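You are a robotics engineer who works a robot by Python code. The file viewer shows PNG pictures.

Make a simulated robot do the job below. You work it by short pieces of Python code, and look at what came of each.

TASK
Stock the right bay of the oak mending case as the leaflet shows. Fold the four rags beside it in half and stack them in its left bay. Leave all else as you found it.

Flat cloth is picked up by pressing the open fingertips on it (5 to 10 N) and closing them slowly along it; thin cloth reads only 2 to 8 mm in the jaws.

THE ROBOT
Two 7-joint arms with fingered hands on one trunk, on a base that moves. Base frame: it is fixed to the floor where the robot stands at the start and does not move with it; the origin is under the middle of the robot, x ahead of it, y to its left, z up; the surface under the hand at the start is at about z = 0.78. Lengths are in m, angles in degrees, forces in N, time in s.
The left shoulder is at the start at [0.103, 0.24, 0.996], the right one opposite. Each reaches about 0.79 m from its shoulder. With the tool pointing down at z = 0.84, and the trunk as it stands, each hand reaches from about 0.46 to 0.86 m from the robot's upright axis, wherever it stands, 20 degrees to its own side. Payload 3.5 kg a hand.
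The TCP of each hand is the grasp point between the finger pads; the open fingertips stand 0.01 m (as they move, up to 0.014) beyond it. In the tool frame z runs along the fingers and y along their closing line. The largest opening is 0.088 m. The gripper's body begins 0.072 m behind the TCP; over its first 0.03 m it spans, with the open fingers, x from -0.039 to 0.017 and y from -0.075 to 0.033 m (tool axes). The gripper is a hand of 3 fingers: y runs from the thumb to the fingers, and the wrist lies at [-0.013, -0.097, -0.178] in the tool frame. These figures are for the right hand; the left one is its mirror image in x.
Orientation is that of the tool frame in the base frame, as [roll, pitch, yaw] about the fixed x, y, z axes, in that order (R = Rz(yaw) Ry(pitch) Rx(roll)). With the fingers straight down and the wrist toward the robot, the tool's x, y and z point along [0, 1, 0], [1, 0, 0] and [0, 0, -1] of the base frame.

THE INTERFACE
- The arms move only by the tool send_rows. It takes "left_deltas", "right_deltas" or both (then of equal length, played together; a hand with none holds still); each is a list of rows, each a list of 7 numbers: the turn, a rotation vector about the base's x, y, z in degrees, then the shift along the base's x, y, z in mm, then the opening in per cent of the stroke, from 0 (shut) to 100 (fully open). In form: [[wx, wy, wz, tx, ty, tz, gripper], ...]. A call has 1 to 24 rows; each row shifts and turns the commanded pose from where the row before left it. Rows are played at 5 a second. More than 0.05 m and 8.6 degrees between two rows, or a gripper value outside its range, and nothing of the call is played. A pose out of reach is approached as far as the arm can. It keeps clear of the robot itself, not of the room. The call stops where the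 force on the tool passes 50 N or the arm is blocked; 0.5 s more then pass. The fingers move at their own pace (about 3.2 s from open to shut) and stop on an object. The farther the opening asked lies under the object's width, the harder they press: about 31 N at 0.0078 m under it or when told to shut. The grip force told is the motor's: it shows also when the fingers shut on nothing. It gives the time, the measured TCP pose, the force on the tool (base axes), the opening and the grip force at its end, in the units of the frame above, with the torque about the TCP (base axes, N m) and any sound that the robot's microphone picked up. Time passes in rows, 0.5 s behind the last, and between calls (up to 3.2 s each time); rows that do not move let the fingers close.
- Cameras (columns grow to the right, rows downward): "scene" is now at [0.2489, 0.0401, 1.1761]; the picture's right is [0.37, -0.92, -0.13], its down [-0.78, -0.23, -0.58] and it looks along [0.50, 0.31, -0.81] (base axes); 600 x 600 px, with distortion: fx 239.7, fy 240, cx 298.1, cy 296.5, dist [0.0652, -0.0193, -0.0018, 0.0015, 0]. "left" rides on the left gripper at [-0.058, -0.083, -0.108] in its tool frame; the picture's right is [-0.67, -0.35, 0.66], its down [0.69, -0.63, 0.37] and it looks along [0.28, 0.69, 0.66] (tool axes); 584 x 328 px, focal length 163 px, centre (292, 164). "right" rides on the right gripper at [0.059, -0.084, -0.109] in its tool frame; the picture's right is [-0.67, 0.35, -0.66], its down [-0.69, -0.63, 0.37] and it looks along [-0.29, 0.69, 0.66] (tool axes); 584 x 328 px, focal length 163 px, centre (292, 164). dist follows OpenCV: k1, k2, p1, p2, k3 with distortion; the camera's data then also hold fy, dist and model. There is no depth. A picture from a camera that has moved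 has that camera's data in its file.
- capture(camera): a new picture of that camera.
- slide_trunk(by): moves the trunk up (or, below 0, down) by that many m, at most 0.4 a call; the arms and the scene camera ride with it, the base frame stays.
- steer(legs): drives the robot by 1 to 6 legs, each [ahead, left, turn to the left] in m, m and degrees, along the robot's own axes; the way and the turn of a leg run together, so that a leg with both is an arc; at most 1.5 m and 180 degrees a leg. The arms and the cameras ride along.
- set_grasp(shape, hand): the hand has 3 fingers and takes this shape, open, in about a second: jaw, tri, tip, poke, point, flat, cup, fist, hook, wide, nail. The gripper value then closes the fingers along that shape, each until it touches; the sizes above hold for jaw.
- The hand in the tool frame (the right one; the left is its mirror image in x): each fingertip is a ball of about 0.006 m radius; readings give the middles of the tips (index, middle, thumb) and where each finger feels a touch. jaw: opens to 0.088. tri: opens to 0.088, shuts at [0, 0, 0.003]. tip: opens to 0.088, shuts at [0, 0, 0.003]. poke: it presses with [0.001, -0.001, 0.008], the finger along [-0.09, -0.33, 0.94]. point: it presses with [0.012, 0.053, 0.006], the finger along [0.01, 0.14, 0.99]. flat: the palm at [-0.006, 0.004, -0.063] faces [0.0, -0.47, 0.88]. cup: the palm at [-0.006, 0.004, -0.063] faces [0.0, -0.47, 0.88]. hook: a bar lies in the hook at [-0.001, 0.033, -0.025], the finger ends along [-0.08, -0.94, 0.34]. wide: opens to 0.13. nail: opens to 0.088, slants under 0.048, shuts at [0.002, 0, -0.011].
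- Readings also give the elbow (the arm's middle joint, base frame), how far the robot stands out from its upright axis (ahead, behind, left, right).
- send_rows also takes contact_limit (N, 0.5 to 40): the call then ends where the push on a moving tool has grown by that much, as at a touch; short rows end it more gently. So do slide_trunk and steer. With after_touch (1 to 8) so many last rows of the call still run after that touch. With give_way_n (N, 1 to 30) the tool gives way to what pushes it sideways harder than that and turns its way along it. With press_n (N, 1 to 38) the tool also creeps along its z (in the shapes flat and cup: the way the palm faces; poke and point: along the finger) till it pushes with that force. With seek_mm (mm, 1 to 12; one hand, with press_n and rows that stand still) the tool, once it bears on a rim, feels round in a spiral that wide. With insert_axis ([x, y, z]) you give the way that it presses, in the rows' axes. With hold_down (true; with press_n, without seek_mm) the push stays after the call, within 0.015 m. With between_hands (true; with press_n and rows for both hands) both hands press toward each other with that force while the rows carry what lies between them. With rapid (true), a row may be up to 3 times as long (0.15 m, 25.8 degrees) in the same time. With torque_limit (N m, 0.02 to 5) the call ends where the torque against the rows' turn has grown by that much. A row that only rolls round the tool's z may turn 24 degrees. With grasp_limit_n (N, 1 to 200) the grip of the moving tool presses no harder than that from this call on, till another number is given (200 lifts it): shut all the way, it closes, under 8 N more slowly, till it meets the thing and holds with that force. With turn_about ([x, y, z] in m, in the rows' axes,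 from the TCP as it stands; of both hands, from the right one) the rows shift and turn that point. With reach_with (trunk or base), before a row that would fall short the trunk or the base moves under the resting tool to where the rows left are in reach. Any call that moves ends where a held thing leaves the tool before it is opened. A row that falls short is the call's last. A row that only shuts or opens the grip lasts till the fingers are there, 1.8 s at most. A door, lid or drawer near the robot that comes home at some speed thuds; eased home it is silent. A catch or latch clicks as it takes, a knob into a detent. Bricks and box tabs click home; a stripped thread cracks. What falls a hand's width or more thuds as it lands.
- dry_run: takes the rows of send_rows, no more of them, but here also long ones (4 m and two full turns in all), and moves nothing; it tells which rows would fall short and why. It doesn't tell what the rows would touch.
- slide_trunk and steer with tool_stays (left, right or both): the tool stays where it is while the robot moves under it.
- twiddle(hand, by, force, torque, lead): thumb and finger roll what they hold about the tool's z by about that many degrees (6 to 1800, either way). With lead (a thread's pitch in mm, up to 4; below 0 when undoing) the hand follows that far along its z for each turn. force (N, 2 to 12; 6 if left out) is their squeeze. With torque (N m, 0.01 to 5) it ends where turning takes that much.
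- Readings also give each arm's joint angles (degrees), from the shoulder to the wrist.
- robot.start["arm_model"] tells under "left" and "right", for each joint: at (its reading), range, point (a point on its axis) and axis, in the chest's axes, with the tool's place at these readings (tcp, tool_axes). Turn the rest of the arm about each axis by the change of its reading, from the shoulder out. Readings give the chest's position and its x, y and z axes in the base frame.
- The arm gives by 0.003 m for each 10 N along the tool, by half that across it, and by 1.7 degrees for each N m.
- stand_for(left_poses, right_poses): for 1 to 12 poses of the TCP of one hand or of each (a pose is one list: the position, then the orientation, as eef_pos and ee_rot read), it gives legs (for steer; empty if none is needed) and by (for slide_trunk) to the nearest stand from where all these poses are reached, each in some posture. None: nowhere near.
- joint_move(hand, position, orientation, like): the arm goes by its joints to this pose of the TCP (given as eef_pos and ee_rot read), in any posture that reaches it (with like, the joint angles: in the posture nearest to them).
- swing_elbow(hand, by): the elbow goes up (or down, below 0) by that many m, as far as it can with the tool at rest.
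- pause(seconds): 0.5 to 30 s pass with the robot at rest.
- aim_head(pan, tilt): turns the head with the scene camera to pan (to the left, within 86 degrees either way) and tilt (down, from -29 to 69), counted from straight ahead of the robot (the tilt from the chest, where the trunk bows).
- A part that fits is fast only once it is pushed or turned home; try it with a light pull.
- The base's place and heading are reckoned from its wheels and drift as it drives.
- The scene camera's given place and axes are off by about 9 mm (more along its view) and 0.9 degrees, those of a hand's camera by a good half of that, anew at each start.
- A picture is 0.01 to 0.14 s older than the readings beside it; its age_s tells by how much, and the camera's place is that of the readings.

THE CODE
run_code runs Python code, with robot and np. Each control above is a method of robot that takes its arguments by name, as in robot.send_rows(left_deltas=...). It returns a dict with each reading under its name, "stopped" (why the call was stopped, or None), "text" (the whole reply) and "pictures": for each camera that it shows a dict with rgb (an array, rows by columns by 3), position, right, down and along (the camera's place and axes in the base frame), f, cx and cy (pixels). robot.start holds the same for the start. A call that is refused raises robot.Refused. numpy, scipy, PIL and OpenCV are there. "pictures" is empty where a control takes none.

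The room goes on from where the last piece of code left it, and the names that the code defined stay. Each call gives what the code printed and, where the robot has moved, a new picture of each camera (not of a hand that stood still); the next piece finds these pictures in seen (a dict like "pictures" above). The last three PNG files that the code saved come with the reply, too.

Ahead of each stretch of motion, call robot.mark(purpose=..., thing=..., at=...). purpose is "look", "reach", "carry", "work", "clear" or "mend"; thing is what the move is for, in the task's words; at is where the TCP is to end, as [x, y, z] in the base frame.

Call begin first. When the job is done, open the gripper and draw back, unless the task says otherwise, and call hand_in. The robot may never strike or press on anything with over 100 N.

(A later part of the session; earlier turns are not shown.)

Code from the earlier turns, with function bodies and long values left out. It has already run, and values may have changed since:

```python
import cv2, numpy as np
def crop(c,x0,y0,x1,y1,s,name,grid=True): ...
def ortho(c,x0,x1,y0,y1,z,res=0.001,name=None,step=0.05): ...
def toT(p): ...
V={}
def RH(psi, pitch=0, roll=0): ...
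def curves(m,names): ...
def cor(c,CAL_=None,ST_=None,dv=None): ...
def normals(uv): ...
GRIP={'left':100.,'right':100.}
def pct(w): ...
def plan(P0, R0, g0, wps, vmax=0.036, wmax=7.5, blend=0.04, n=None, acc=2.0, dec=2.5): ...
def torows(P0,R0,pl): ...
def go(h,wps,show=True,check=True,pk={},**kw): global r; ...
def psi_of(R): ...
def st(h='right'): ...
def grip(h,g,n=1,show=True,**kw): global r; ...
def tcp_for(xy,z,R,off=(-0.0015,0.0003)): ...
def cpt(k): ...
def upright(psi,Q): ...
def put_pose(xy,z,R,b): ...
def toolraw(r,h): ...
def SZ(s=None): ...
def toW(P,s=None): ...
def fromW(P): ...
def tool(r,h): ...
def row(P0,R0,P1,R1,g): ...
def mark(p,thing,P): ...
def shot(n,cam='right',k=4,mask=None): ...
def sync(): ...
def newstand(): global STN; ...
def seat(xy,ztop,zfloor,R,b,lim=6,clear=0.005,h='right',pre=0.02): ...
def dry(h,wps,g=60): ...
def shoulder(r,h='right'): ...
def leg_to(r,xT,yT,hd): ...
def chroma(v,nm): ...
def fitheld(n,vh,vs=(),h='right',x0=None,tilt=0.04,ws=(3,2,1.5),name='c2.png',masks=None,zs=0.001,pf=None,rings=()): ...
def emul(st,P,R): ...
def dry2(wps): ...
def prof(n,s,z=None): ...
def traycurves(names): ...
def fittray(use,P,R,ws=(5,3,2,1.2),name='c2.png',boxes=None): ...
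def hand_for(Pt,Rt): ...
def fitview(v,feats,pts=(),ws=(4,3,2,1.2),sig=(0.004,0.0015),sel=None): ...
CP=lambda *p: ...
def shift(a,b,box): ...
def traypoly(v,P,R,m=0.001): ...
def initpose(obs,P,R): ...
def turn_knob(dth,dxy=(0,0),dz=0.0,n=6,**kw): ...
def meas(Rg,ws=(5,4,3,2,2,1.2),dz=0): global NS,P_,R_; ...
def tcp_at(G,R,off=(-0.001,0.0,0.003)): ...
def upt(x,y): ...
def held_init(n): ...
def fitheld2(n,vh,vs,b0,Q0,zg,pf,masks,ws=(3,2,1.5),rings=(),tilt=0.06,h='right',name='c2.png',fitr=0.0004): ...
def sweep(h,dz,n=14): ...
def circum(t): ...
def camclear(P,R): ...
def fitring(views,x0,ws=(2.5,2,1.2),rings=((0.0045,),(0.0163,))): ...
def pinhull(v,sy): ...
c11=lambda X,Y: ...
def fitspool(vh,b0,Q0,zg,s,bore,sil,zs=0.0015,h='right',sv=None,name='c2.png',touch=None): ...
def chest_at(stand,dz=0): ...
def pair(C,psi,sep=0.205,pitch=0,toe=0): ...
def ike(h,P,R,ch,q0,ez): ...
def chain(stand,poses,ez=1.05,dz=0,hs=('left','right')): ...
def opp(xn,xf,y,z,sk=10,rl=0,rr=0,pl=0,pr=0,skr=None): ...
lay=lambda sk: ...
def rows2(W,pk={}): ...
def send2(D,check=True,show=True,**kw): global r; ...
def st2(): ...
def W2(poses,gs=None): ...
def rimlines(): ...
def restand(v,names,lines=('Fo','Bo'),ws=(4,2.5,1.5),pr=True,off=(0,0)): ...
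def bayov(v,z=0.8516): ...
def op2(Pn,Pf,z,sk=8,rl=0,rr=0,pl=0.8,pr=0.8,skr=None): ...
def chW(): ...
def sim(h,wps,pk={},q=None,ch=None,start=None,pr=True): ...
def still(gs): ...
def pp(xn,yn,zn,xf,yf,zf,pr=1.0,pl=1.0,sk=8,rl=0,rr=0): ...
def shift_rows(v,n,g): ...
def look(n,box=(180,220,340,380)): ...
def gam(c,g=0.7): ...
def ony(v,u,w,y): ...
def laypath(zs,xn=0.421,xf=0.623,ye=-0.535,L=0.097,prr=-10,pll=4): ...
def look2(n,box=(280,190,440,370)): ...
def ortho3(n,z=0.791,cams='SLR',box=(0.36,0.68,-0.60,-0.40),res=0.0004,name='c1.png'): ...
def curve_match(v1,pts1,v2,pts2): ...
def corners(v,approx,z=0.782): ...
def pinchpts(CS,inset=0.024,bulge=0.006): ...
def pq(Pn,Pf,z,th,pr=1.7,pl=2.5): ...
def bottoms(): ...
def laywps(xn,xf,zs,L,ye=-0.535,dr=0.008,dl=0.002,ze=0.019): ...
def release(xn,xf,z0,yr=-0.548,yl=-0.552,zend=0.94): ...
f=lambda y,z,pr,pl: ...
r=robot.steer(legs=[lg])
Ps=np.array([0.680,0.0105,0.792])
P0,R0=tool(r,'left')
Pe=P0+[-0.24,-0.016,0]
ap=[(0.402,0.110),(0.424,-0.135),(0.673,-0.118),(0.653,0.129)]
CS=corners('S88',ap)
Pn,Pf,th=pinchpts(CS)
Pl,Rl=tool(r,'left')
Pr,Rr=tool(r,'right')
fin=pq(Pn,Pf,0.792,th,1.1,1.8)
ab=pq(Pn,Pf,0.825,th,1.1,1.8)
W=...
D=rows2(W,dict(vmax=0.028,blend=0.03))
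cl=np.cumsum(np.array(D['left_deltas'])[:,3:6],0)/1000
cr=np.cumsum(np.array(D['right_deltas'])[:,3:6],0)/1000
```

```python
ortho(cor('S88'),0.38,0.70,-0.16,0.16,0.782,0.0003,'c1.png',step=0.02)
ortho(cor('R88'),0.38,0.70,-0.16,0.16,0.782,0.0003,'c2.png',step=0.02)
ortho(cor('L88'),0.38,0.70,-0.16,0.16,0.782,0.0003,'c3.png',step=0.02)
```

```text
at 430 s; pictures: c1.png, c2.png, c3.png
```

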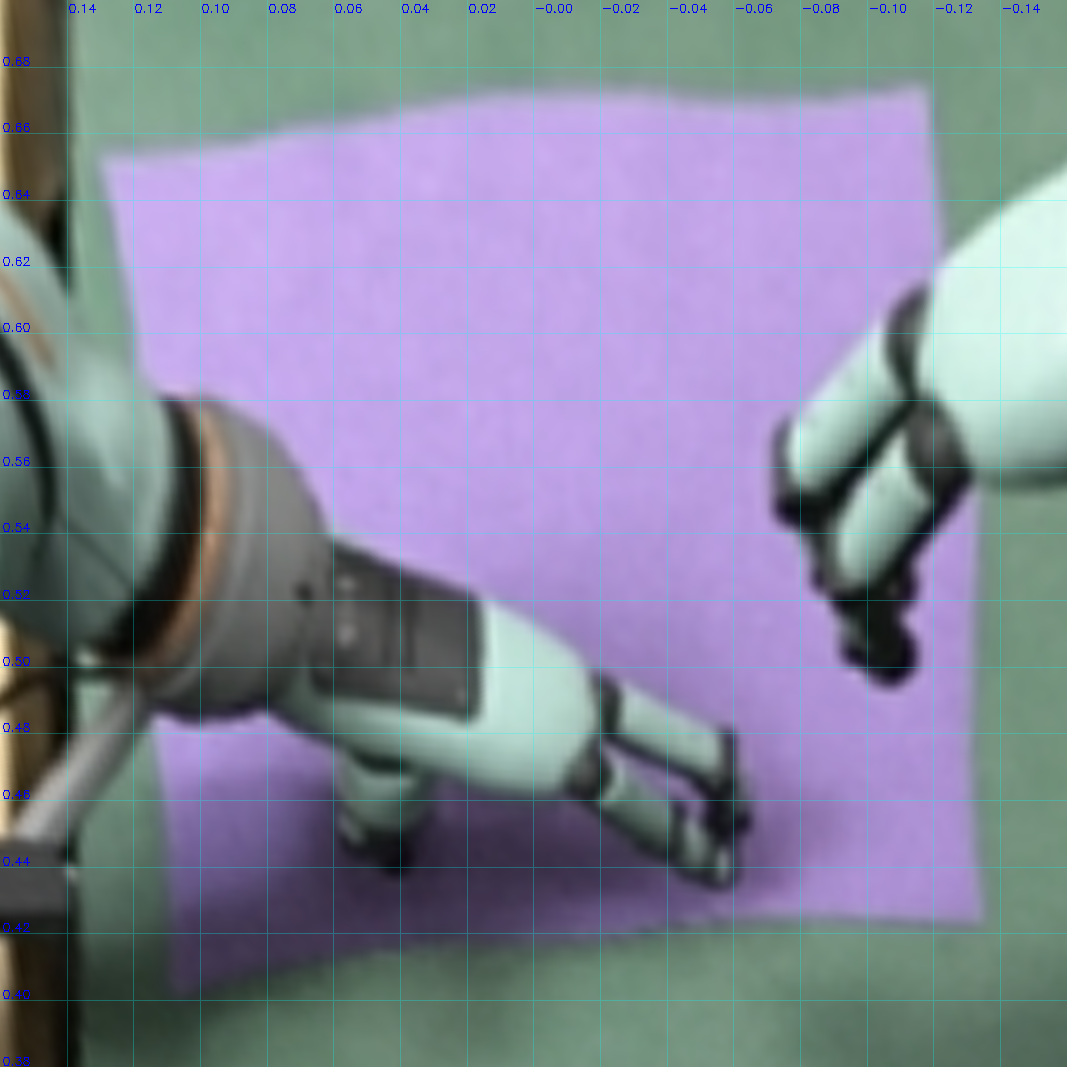

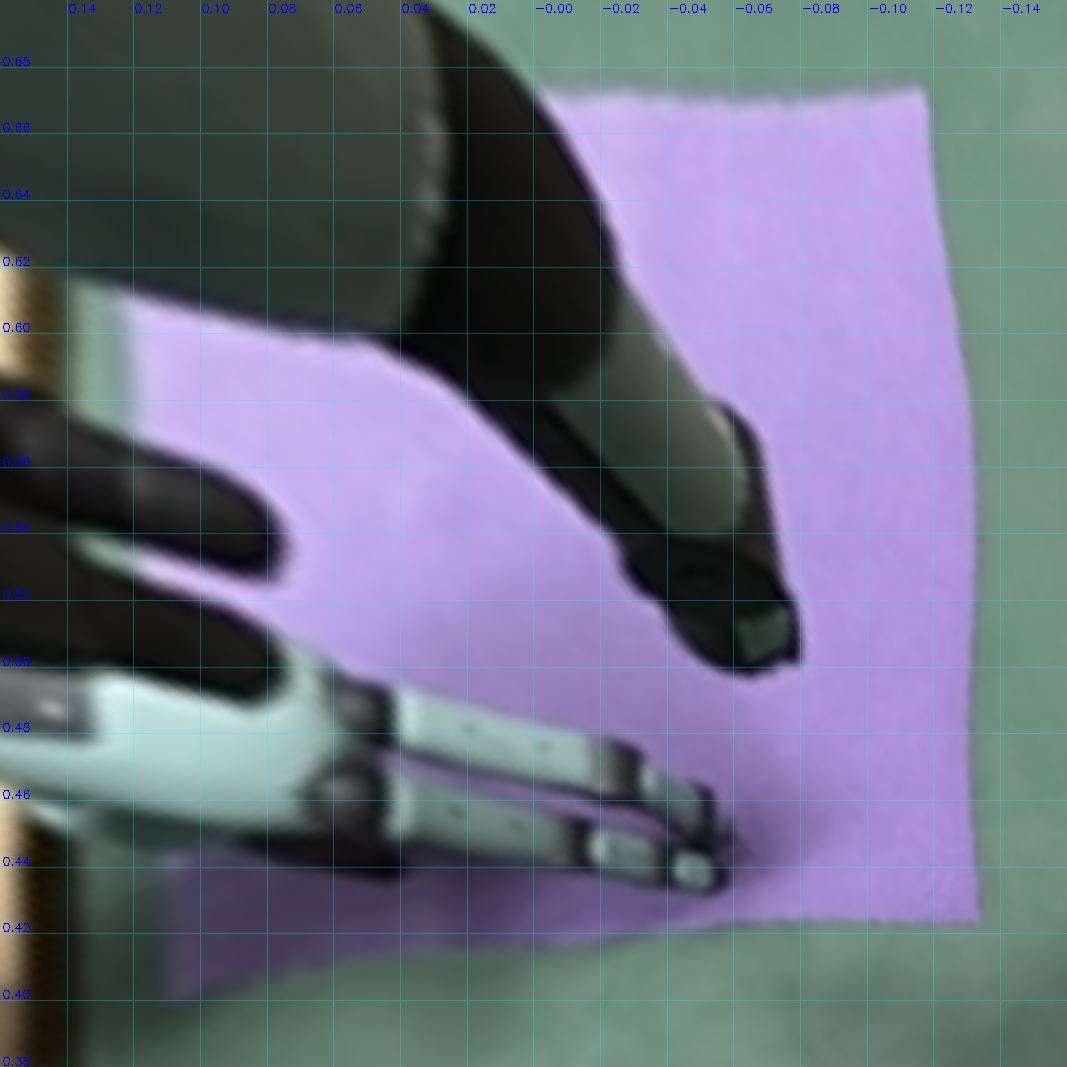

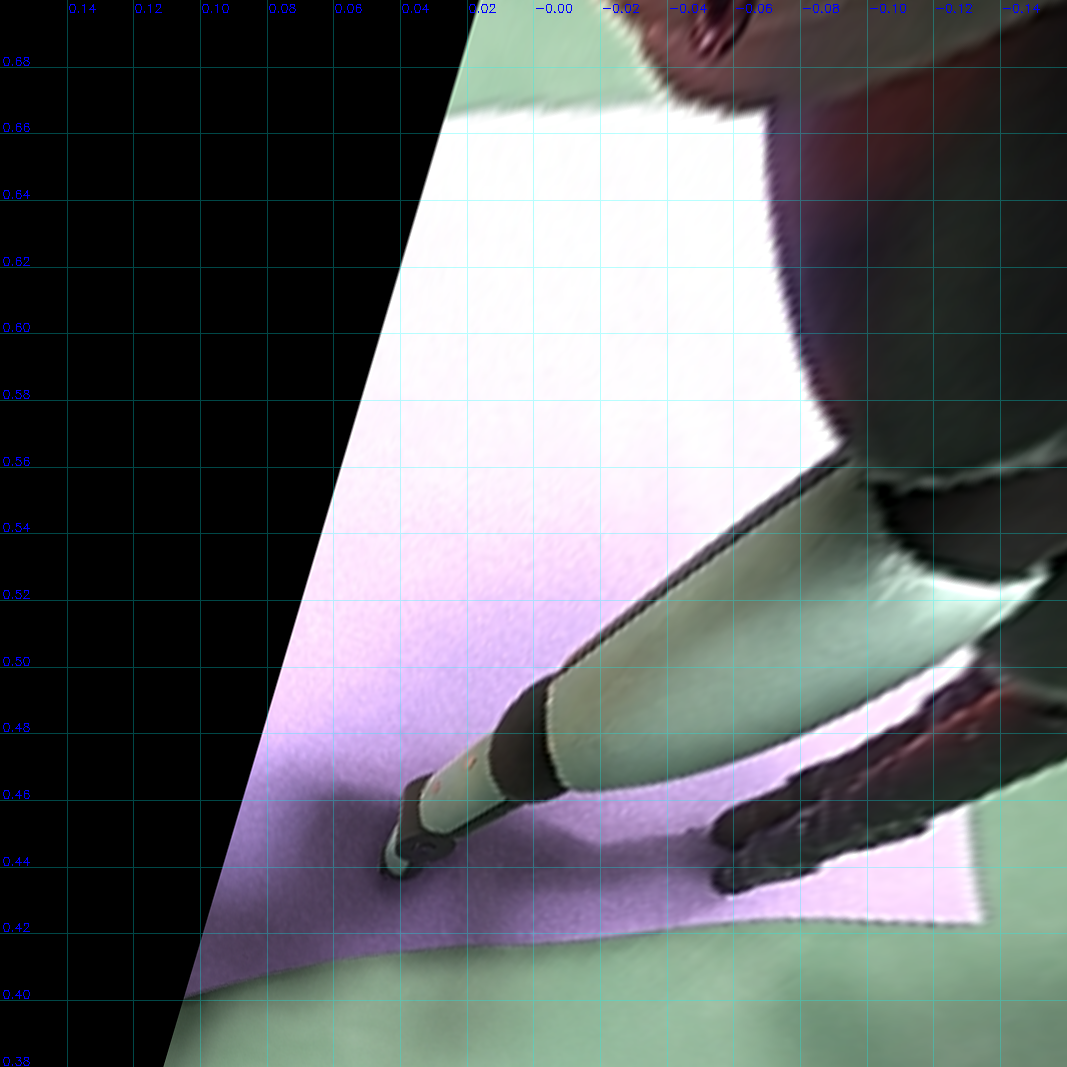

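```python
CS=[np.array([x,y,0.782]) for x,y in [(0.400,0.110),(0.4235,-0.134),(0.674,-0.118),(0.653,0.130)]]
Pn,Pf,th=pinchpts(CS);print(Pn,Pf,th,np.linalg.norm(Pf-Pn))
fin=pq(Pn,Pf,0.792,th,1.1,1.8);ab=pq(Pn,Pf,0.825,th,1.1,1.8)
WL={'left':[(Pl+[0.002,0,0.03],Rl,100),(ab['left'][0],ab['left'][1],100),(fin['left'][0],fin['left'][1],100)]}
WR={'right':[(ab['right'][0]+[0,-0.005,0.02],ab['right'][1],100),(fin['right'][0],fin['right'][1],100)]}
DL=rows2(WL,dict(vmax=0.028,blend=0.03,n=13));DR=rows2(WR,dict(vmax=0.028,blend=0.03,n=10))
D={'left_deltas':DL['left_deltas'],'right_deltas':[[0,0,0,0,0,0,50.]]*3+DR['right_deltas']}
cl=np.cumsum(np.array(D['left_deltas'])[:,3:6],0)/1000;cr=np.cumsum(np.array(D['right_deltas'])[:,3:6],0)/1000
for a,b in zip(cl,cr): print((Pl+SZ()@toT(a)).round(3),(Pr+SZ()@toT(b)).round(3))
mark('reach','violet rag',fin['right'][0])
send2(D)
send2(still([100]*7),check=False,press_n=9);bottoms()
shot('S89','scene');shot('L89','left');shot('R89','right')
ortho3(89,0.782,'SLR',(0.36,0.72,-0.17,0.17),0.0007)
```

```text
[ 0.4417 -0.0099  0.782 ] [0.6455 0.0047 0.782 ] 4.089660236532252 0.20439267521067245
[ 0.442 -0.006  0.797] [ 0.419 -0.136  0.945]
[ 0.447 -0.006  0.815] [ 0.419 -0.136  0.945]
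[ 0.467 -0.005  0.819] [ 0.419 -0.136  0.945]
[ 0.491 -0.004  0.82 ] [ 0.42  -0.129  0.939]
[ 0.515 -0.002  0.821] [ 0.424 -0.111  0.925]
[ 0.538 -0.001  0.822] [ 0.427 -0.092  0.908]
[0.562 0.    0.822] [ 0.431 -0.072  0.892]
[0.586 0.001 0.823] [ 0.435 -0.052  0.876]
[0.61  0.003 0.824] [ 0.438 -0.032  0.859]
[0.633 0.004 0.824] [ 0.441 -0.018  0.84 ]
[0.645 0.005 0.813] [ 0.442 -0.012  0.815]
[0.646 0.005 0.798] [ 0.442 -0.01   0.798]
[0.646 0.005 0.792] [ 0.442 -0.01   0.792]
l P [0.6435 0.0047 0.7897] psi -85.7 z [ 0.001 -0.038 -0.999] F [-1.  -2.6  3.6] w 0.0862 gf 0.1 q [ 46.  42. -29.  73. 108. -82. -34.] elb [0.393 0.245 0.972]
r P [ 0.4416 -0.0094  0.7919] psi 94.1 z [ 0.001  0.018 -1.   ] F [-0.5 -0.2  1.5] w 0.0877 gf 0.0 q [ 65.  11. -67.  84.  92. -68. -12.] elb [ 0.331 -0.367  0.976]
t 433.3 stop None trunk [-0.217, 0.237] base [  0.0611  -0.0818 -12.1   ]
  >> left joints allow a turn about the tool's z of: [60.0, -140.0]
  >> right joints allow a turn about the tool's z of: [100.0, -70.0]
l P [0.6435 0.0047 0.7889] psi -85.5 z [ 0.003 -0.033 -0.999] F [-1.  -2.6  8.9] w 0.0815 gf 0.0 q [ 46.  42. -29.  73. 108. -82. -34.] elb [0.393 0.245 0.972]
r P [ 0.4416 -0.01    0.789 ] psi 94.0 z [ 0.004  0.021 -1.   ] F [1.9 0.4 8.4] w 0.0825 gf 0.1 q [ 65.  11. -67.  84.  92. -68. -12.] elb [ 0.33  -0.367  0.974]
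t 435.2 stop None trunk [-0.217, 0.237] base [  0.0611  -0.0818 -12.1   ]
  >> left_touch: [-, -, [0.0005, -0.0516, 0.0068]]
  >> left joints allow a turn about the tool's z of: [60.0, -140.0]
  >> right joints allow a turn about the tool's z of: [100.0, -70.0]
left tips [[-0.0057, 0.0483, 0.0014], [0.0089, 0.05, 0.0029], [-0.0001, -0.0516, 0.001]] bottoms [0.7831 0.7817 0.7802] y [-0.044 -0.045  0.056]
right tips [[0.0048, 0.049, 0.0014], [-0.0091, 0.0497, 0.0035], [0.0003, -0.0496, 0.0011]] bottoms [0.7826 0.7806 0.7809] y [ 0.039  0.04  -0.06 ]
at 437 s; pictures: scene, right, left, c1.png
```

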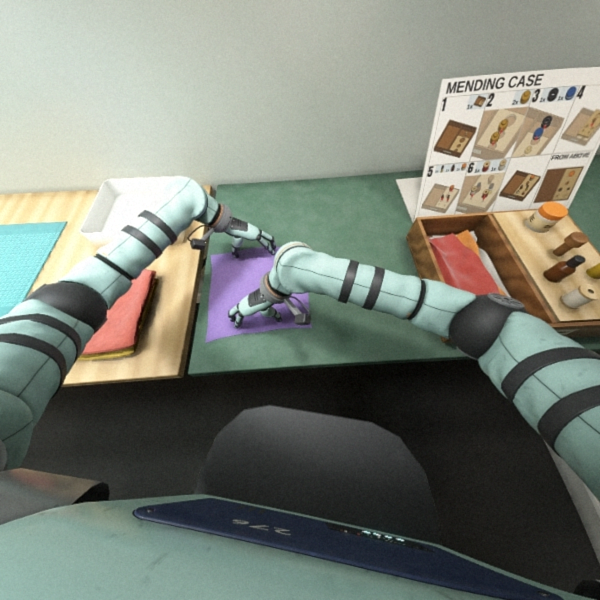

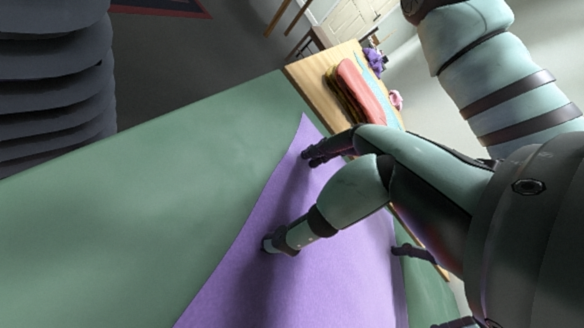

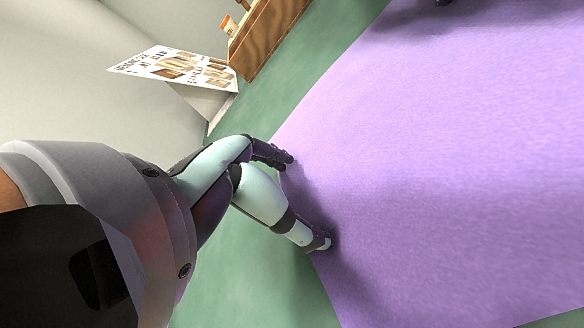

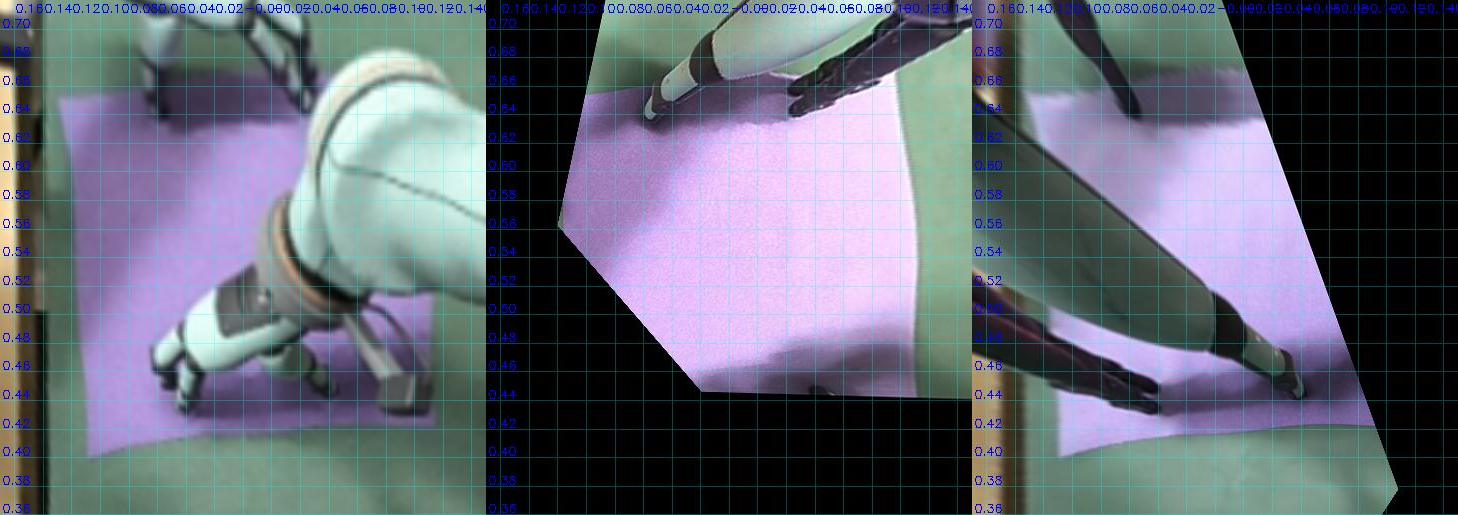

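```python
mark('work','violet rag',tool(r,'right')[0])
send2(still([0,0,0]),check=False,grasp_limit_n=18);bottoms()
shot('S90','scene');shot('L90','left');shot('R90','right')
crop(V['L90'],200,60,450,328,4,'c2.png');crop(gam(V['R90']),180,90,430,328,4,'c3.png')
ortho3(90,0.782,'SLR',(0.36,0.72,-0.17,0.17),0.0007)
```

```text
l P [0.6433 0.0055 0.7897] psi -85.6 z [ 0.    -0.026 -1.   ] F [ 1.8 -0.3  3.9] w 0.0043 gf 18.1 q [ 46.  42. -29.  73. 108. -83. -34.] elb [0.394 0.246 0.973]
r P [ 0.4415 -0.0095  0.791 ] psi 94.1 z [ 0.001  0.014 -1.   ] F [2.1 0.9 3.4] w 0.017 gf 0.0 q [ 65.  11. -67.  84.  92. -68. -12.] elb [ 0.331 -0.366  0.976]
t 441.4 stop stopped in row 3 (right hand): the held thing left the tool; the commanded pose is now the measured one trunk [-0.217, 0.238] base [  0.0611  -0.0819 -12.1   ]
  >> left joints allow a turn about the tool's z of: [60.0, -140.0]
  >> right joints allow a turn about the tool's z of: [100.0, -70.0]
  >> stopped in row 3 (right hand): the held thing left the tool; the commanded pose is now the measured one
left tips [[-0.0048, -0.0015, 0.0004], [0.0095, 0.0019, 0.0007], [-0.0001, -0.0125, 0.0014]] bottoms [0.7833 0.783  0.782 ] y [0.007 0.004 0.018]
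right tips [[0.0047, 0.0052, 0.0041], [-0.0098, 0.0096, 0.0025], [0.0002, -0.0275, 0.0033]] bottoms [0.781  0.7827 0.7813] y [-0.005  0.001 -0.037]
at 441 s; pictures: scene, right, left, c2.png, c3.png, c1.png
```

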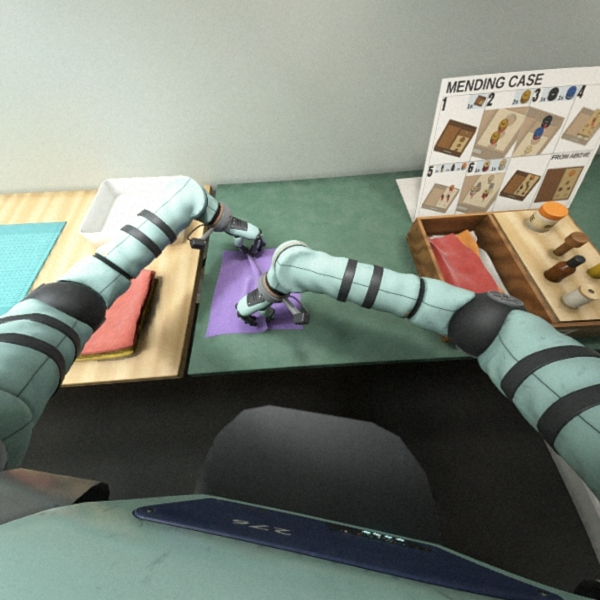

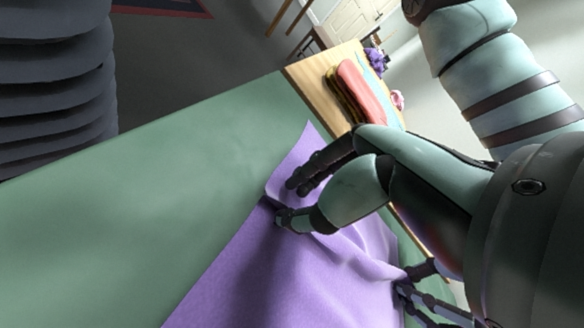

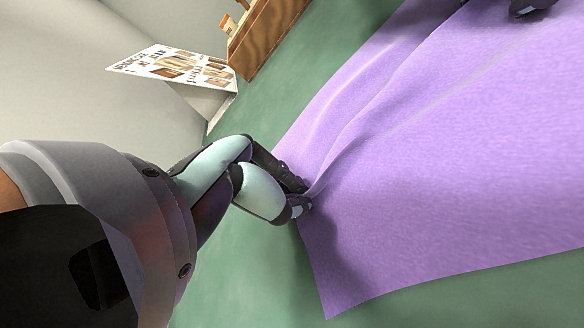

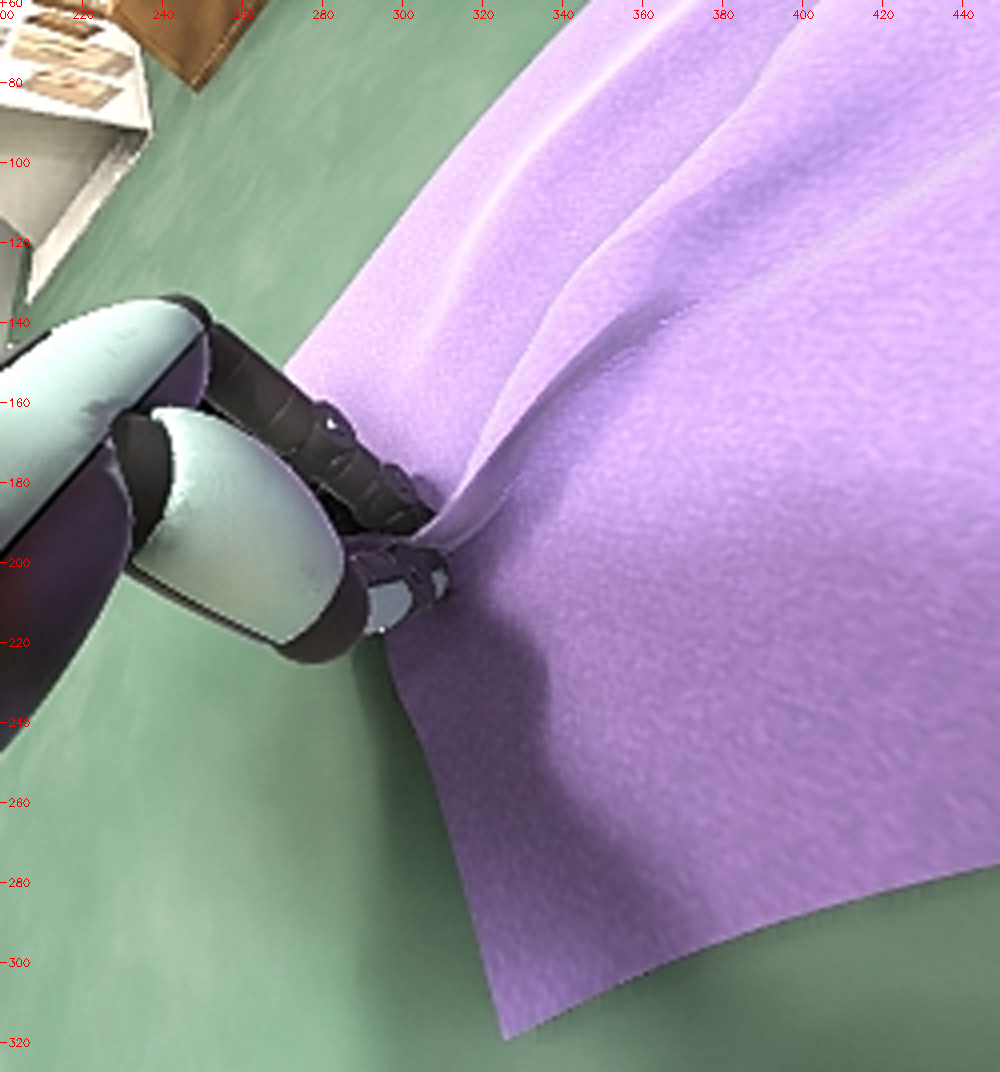

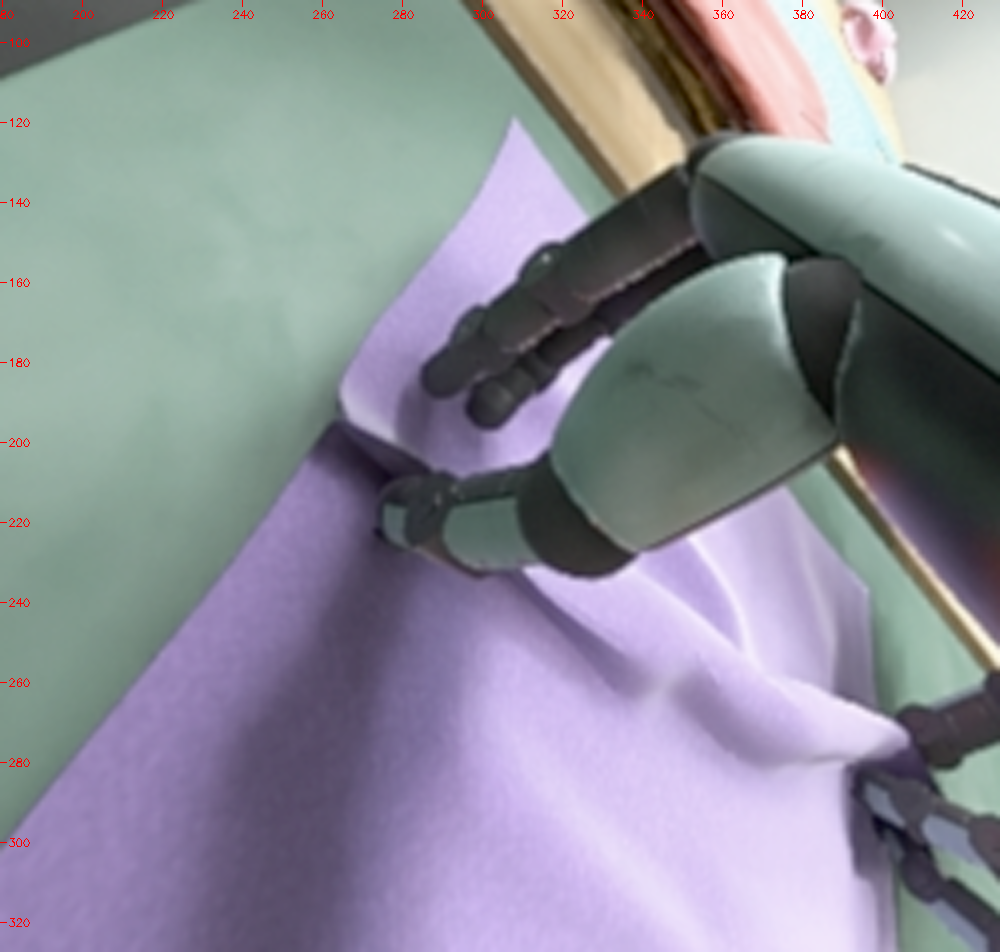

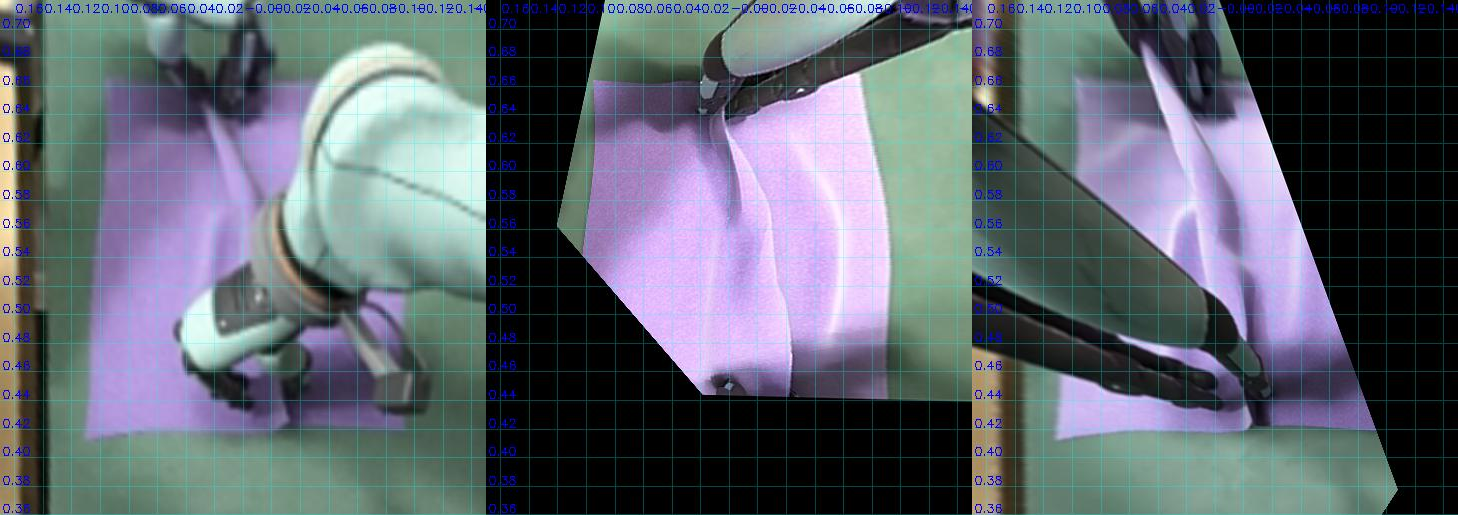

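```python
print(np.round(corners('S90',[(0.413,0.111),(0.419,-0.113),(0.664,0.096)]),4));print(np.round(corners('L90',[(0.664,0.096)]),4),np.round(corners('R90',[(0.413,0.111)]),4))
P0,R0=tool(r,'right');Pt=np.array([0.4425,-0.0035,0.7925]);Rt=RH(92,0.2)
mark('mend','violet rag',Pt)
rows=torows(P0,R0,[(P0+[0,0,0.005],R0,24),(Pt+[0,-0.002,0.005],Rt,50),(Pt+[0,0,0.005],Rt,67),(Pt+[0,0,0.004],Rt,67),(Pt+[0,0,0.002],Rt,67),(Pt,Rt,67)])
r=robot.send_rows(right_deltas=rows);GRIP['right']=67;st('right')
if not r['stopped']:
    grip('right',67,7,press_n=9);bottoms()
shot('S91','scene');shot('L91','left');shot('R91','right')
crop(gam(V['R91']),180,90,430,328,4,'c3.png')
ortho3(91,0.782,'SLR',(0.36,0.72,-0.17,0.17),0.0007)
```

```text
[[ 0.4127  0.1107  0.782 ]
 [ 0.419  -0.113   0.782 ]
 [ 0.6611  0.0955  0.782 ]]
[[0.6645 0.0952 0.782 ]] [[0.4127 0.1112 0.782 ]]
right t 443.1 stop None P [ 0.4424 -0.003   0.7917] psi 92.3 z [-0.     0.003 -1.   ] F [0.2 0.3 1.5] Tq [-0.14  0.02  0.05] w 0.0614 gf 0.0 
   q [65.8, 9.6, -67.6, 83.2, 90.0, -68.0, -8.4] elb [ 0.339 -0.351  0.978] trunk [-0.217, 0.238] base [  0.0611  -0.0818 -12.1   ]
  >> right joints allow a turn about the tool's z of: [100.0, -60.0]
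right t 444.7 stop None P [ 0.4425 -0.0028  0.7905] psi 92.2 z [-0.     0.002 -1.   ] F [ 0.2 -0.7  8.6] Tq [-0.32 -0.03  0.04] w 0.0512 gf 1.0 
   q [65.8, 9.4, -67.7, 82.8, 90.0, -67.9, -8.6] elb [ 0.339 -0.349  0.978] trunk [-0.217, 0.238] base [  0.0611  -0.0818 -12.1   ]
  >> right joints allow a turn about the tool's z of: [100.0, -60.0]
   tips [[0.005, 0.0315, 0.0026], [-0.0099, 0.0296, 0.0029], [-0.0001, -0.0306, 0.0034]]
left tips [[-0.0056, -0.0028, 0.0021], [0.0052, 0.0009, 0.0021], [0.0, -0.0119, 0.0014]] bottoms [0.7828 0.7829 0.7832] y [0.008 0.005 0.018]
right tips [[0.005, 0.0315, 0.0026], [-0.0099, 0.0296, 0.0029], [-0.0001, -0.0306, 0.0034]] bottoms [0.782  0.7817 0.781 ] y [ 0.029  0.027 -0.033]
at 445 s; pictures: scene, right, c3.png, c1.png
```

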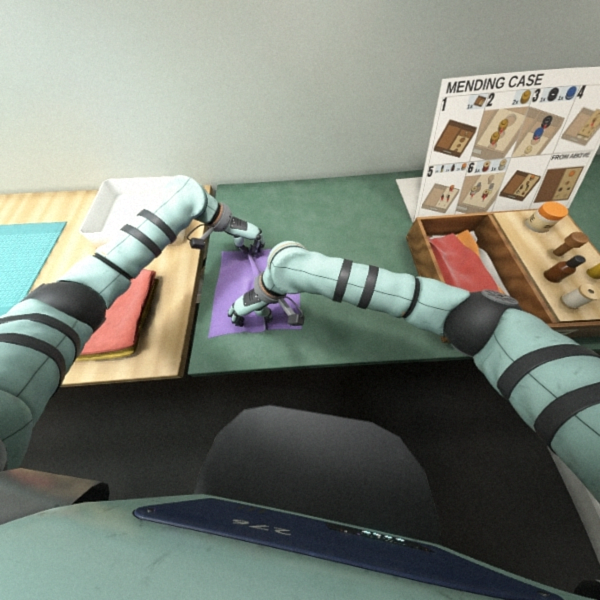

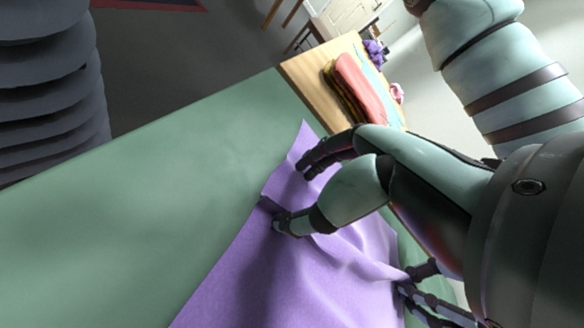

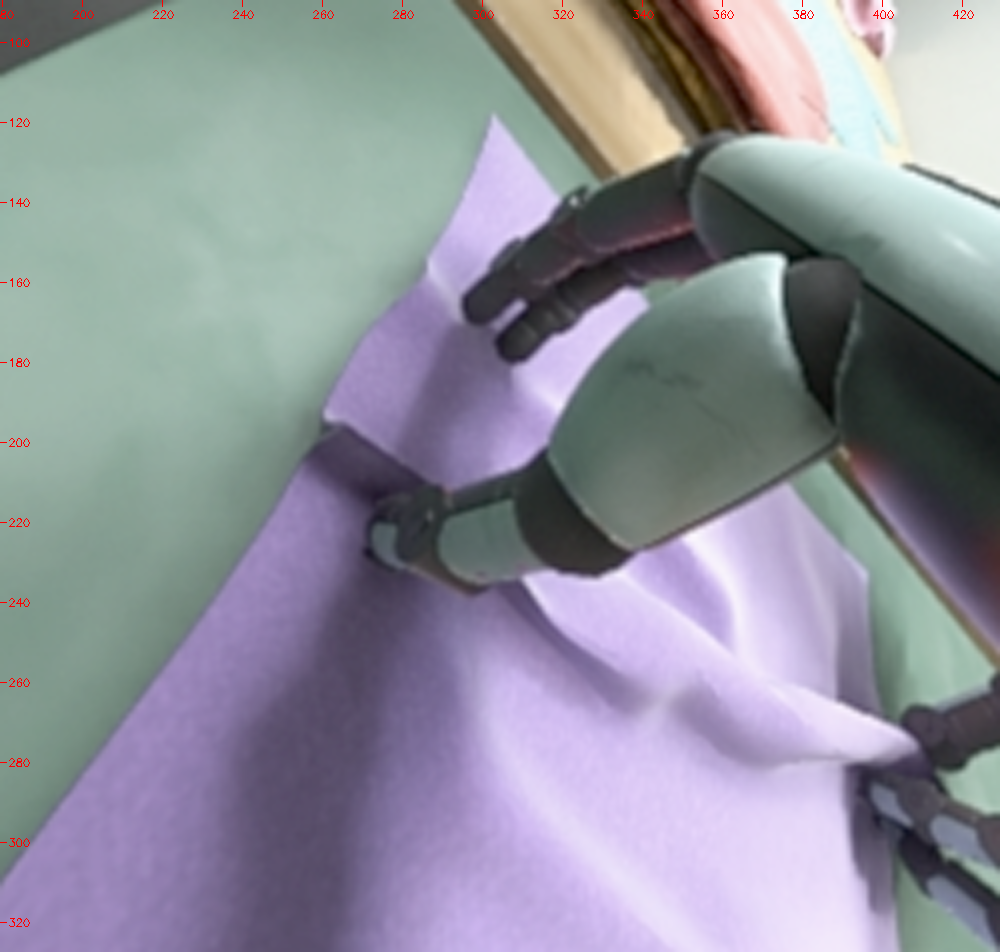

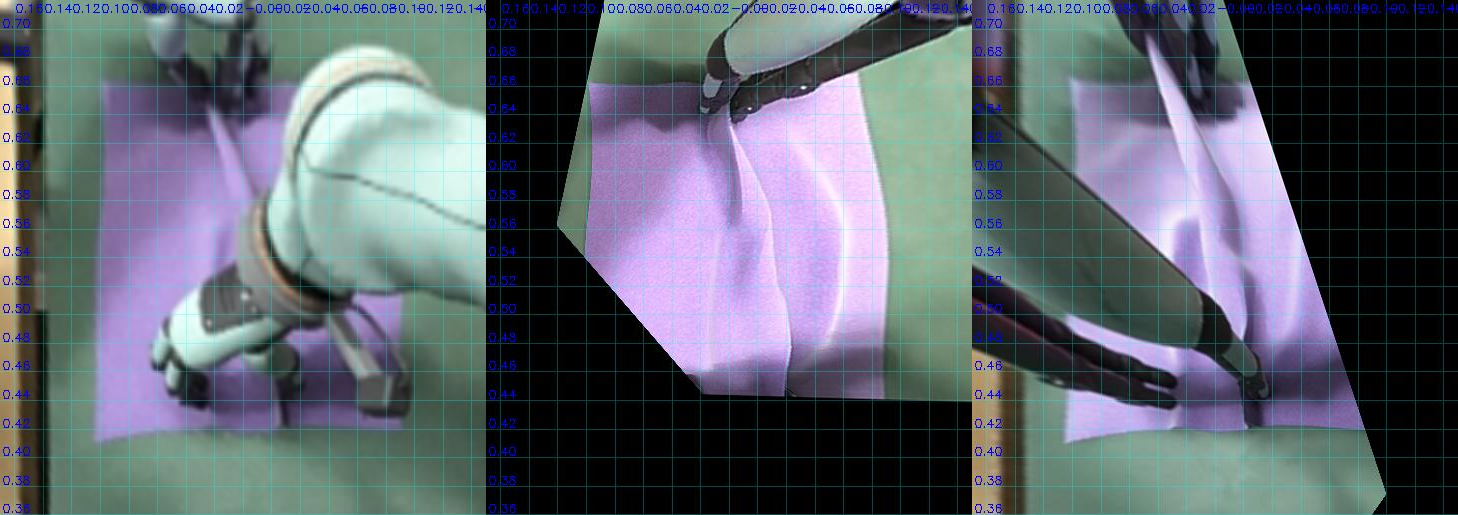

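```python
r=robot.send_rows(right_deltas=[[0,0,0,0,0,0,0]]*2,grasp_limit_n=18);GRIP['right']=0;st2();bottoms()
shot('S92','scene');shot('L92','left');shot('R92','right')
crop(gam(V['R92']),180,90,430,328,4,'c3.png')
ortho3(92,0.782,'SLR',(0.36,0.72,-0.17,0.17),0.0007)
```

```text
l P [0.644  0.0058 0.791 ] psi -85.6 z [ 0.004 -0.031 -1.   ] F [ 3.2 -3.   4.8] w 0.0003 gf 17.9 q [ 46.  42. -29.  73. 108. -82. -34.] elb [0.393 0.246 0.974]
r P [ 0.4426 -0.0025  0.7889] psi 92.2 z [-0.     0.005 -1.   ] F [0.7 0.7 3.6] w 0.018 gf 17.8 q [ 66.   9. -68.  83.  90. -68.  -9.] elb [ 0.332 -0.359  0.977]
t 445.8 stop None trunk [-0.217, 0.238] base [  0.0611  -0.0818 -12.1   ]
  >> right joints allow a turn about the tool's z of: [100.0, -60.0]
left tips [[-0.0056, -0.0028, 0.0021], [0.0052, 0.0009, 0.0021], [0.0, -0.0119, 0.0014]] bottoms [0.7828 0.7829 0.7832] y [0.008 0.005 0.018]
right tips [[0.0045, 0.0113, 0.0014], [-0.0091, 0.0115, 0.0002], [0.0017, -0.0018, -0.0025]] bottoms [0.7816 0.7828 0.7854] y [ 0.009  0.009 -0.004]
at 446 s; pictures: scene, right, c3.png, c1.png
```

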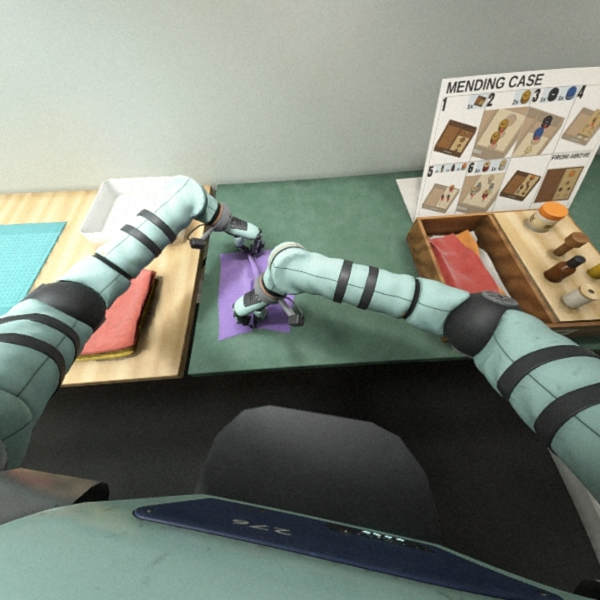

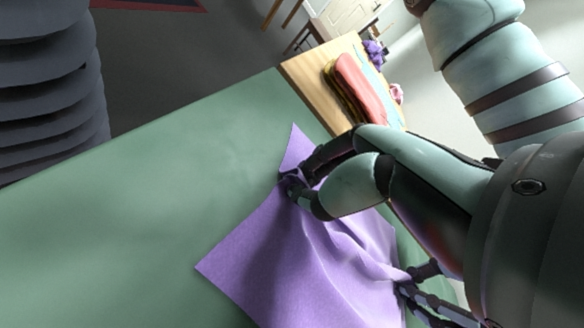

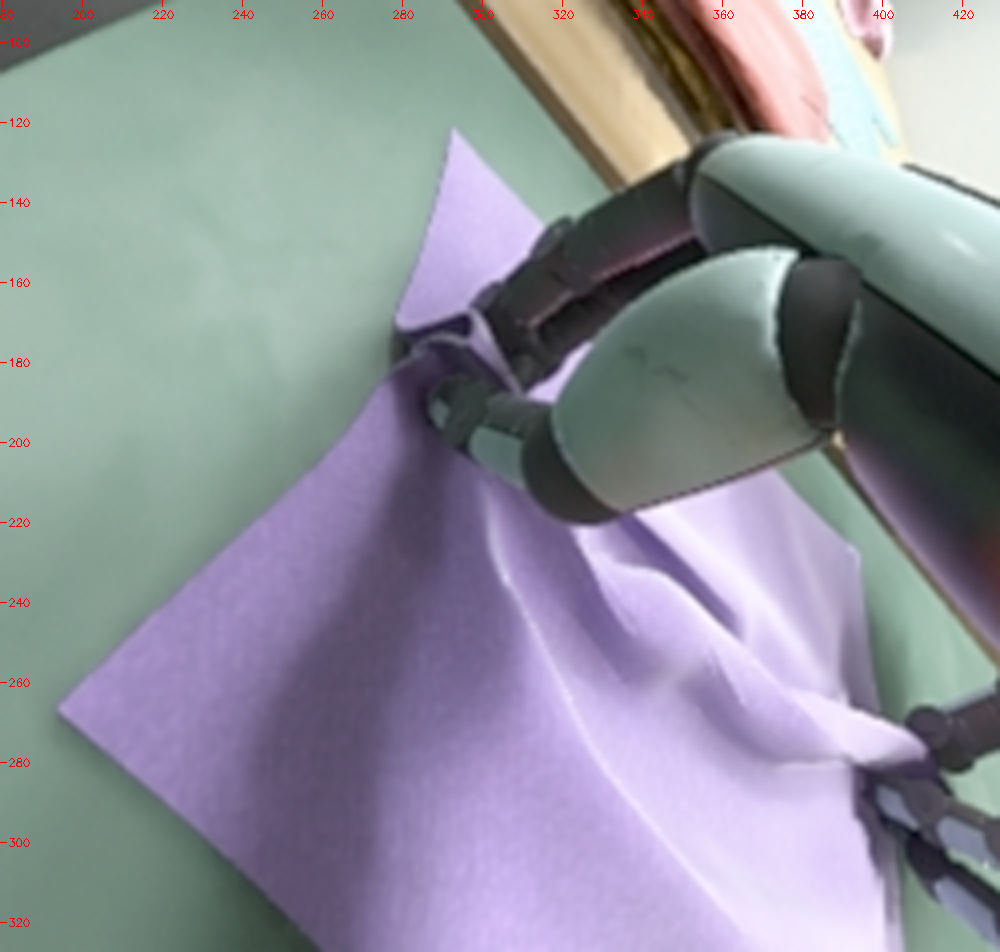

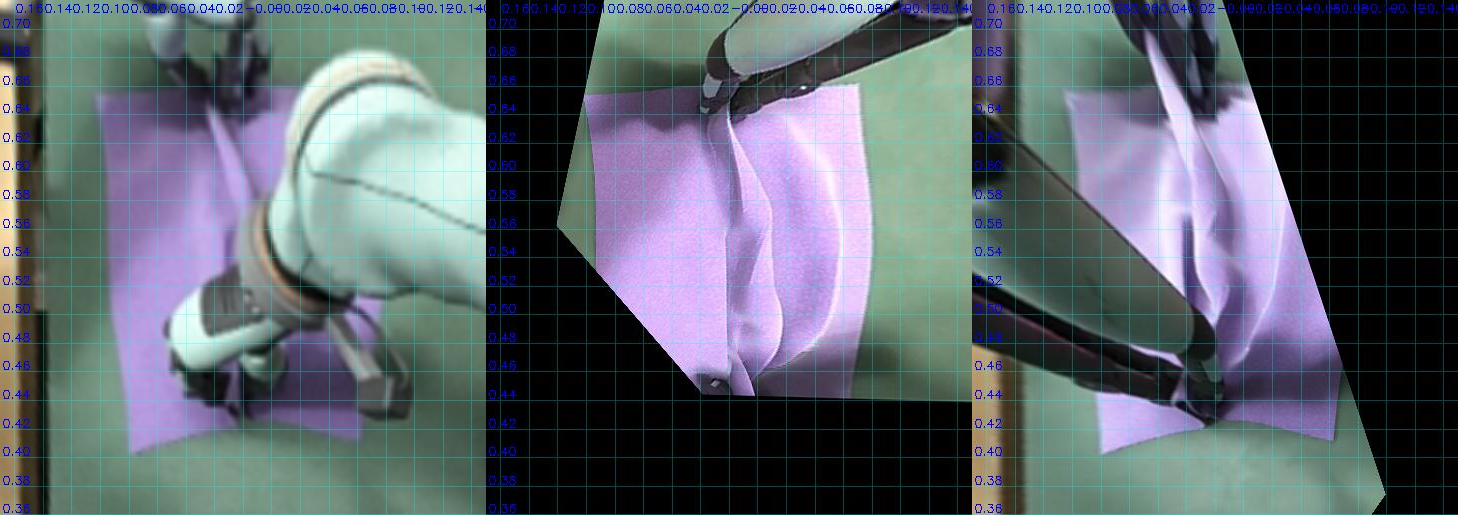

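```python
Pl,Rl=tool(r,'left');Pr,Rr=tool(r,'right')
p0={'left':(Pl+[-0.001,0,0.02],Rl),'right':(Pr+[0.001,0,0.02],Rr)}
p1=pp(0.432,-0.012,0.935,0.629,-0.014,0.935,0.5,1.5,0)
mark('work','violet rag',p1['right'][0])
send2(rows2(W2([p0,p1],[0,0]),dict(vmax=0.016,acc=3,dec=3,blend=0.02)));bottoms()
shot('S93','scene');shot('L93','left');shot('R93','right')
crop(V['S93'],180,180,340,340,6,'c1.png');crop(gam(V['R93']),150,100,450,328,4,'c2.png');crop(V['L93'],240,0,540,328,3,'c3.png')
```

```text
l P [ 0.629  -0.0145  0.9314] psi -89.8 z [-0.005 -0.021 -1.   ] F [-1.4  0.1  0.4] w 0.0 gf 17.7 q [ 58.  51. -31.  86. 121. -94. -16.] elb [0.422 0.263 1.041]
r P [ 0.4317 -0.0123  0.9342] psi 90.2 z [-0.     0.009 -1.   ] F [ 0.6 -0.7  0.6] w 0.0068 gf 17.9 q [ 80.  18. -62.  99. 101. -77.  12.] elb [ 0.369 -0.385  1.061]
t 449.5 stop None trunk [-0.217, 0.238] base [  0.0611  -0.0818 -12.1   ]
  >> left joints allow a turn about the tool's z of: [60.0, -130.0]
  >> right joints allow a turn about the tool's z of: [110.0, -90.0]
left tips [[-0.0056, -0.0028, 0.0021], [0.0058, -0.0003, 0.0018], [0.0, -0.0119, 0.0014]] bottoms [0.9233 0.9236 0.9238] y [-0.012 -0.014 -0.003]
right tips [[0.0059, 0.01, 0.0031], [-0.0102, 0.0079, 0.0028], [0.0014, -0.0026, 0.0]] bottoms [0.9252 0.9255 0.9282] y [-0.002 -0.004 -0.015]
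at 450 s; pictures: scene, right, left, c1.png, c2.png, c3.png
```

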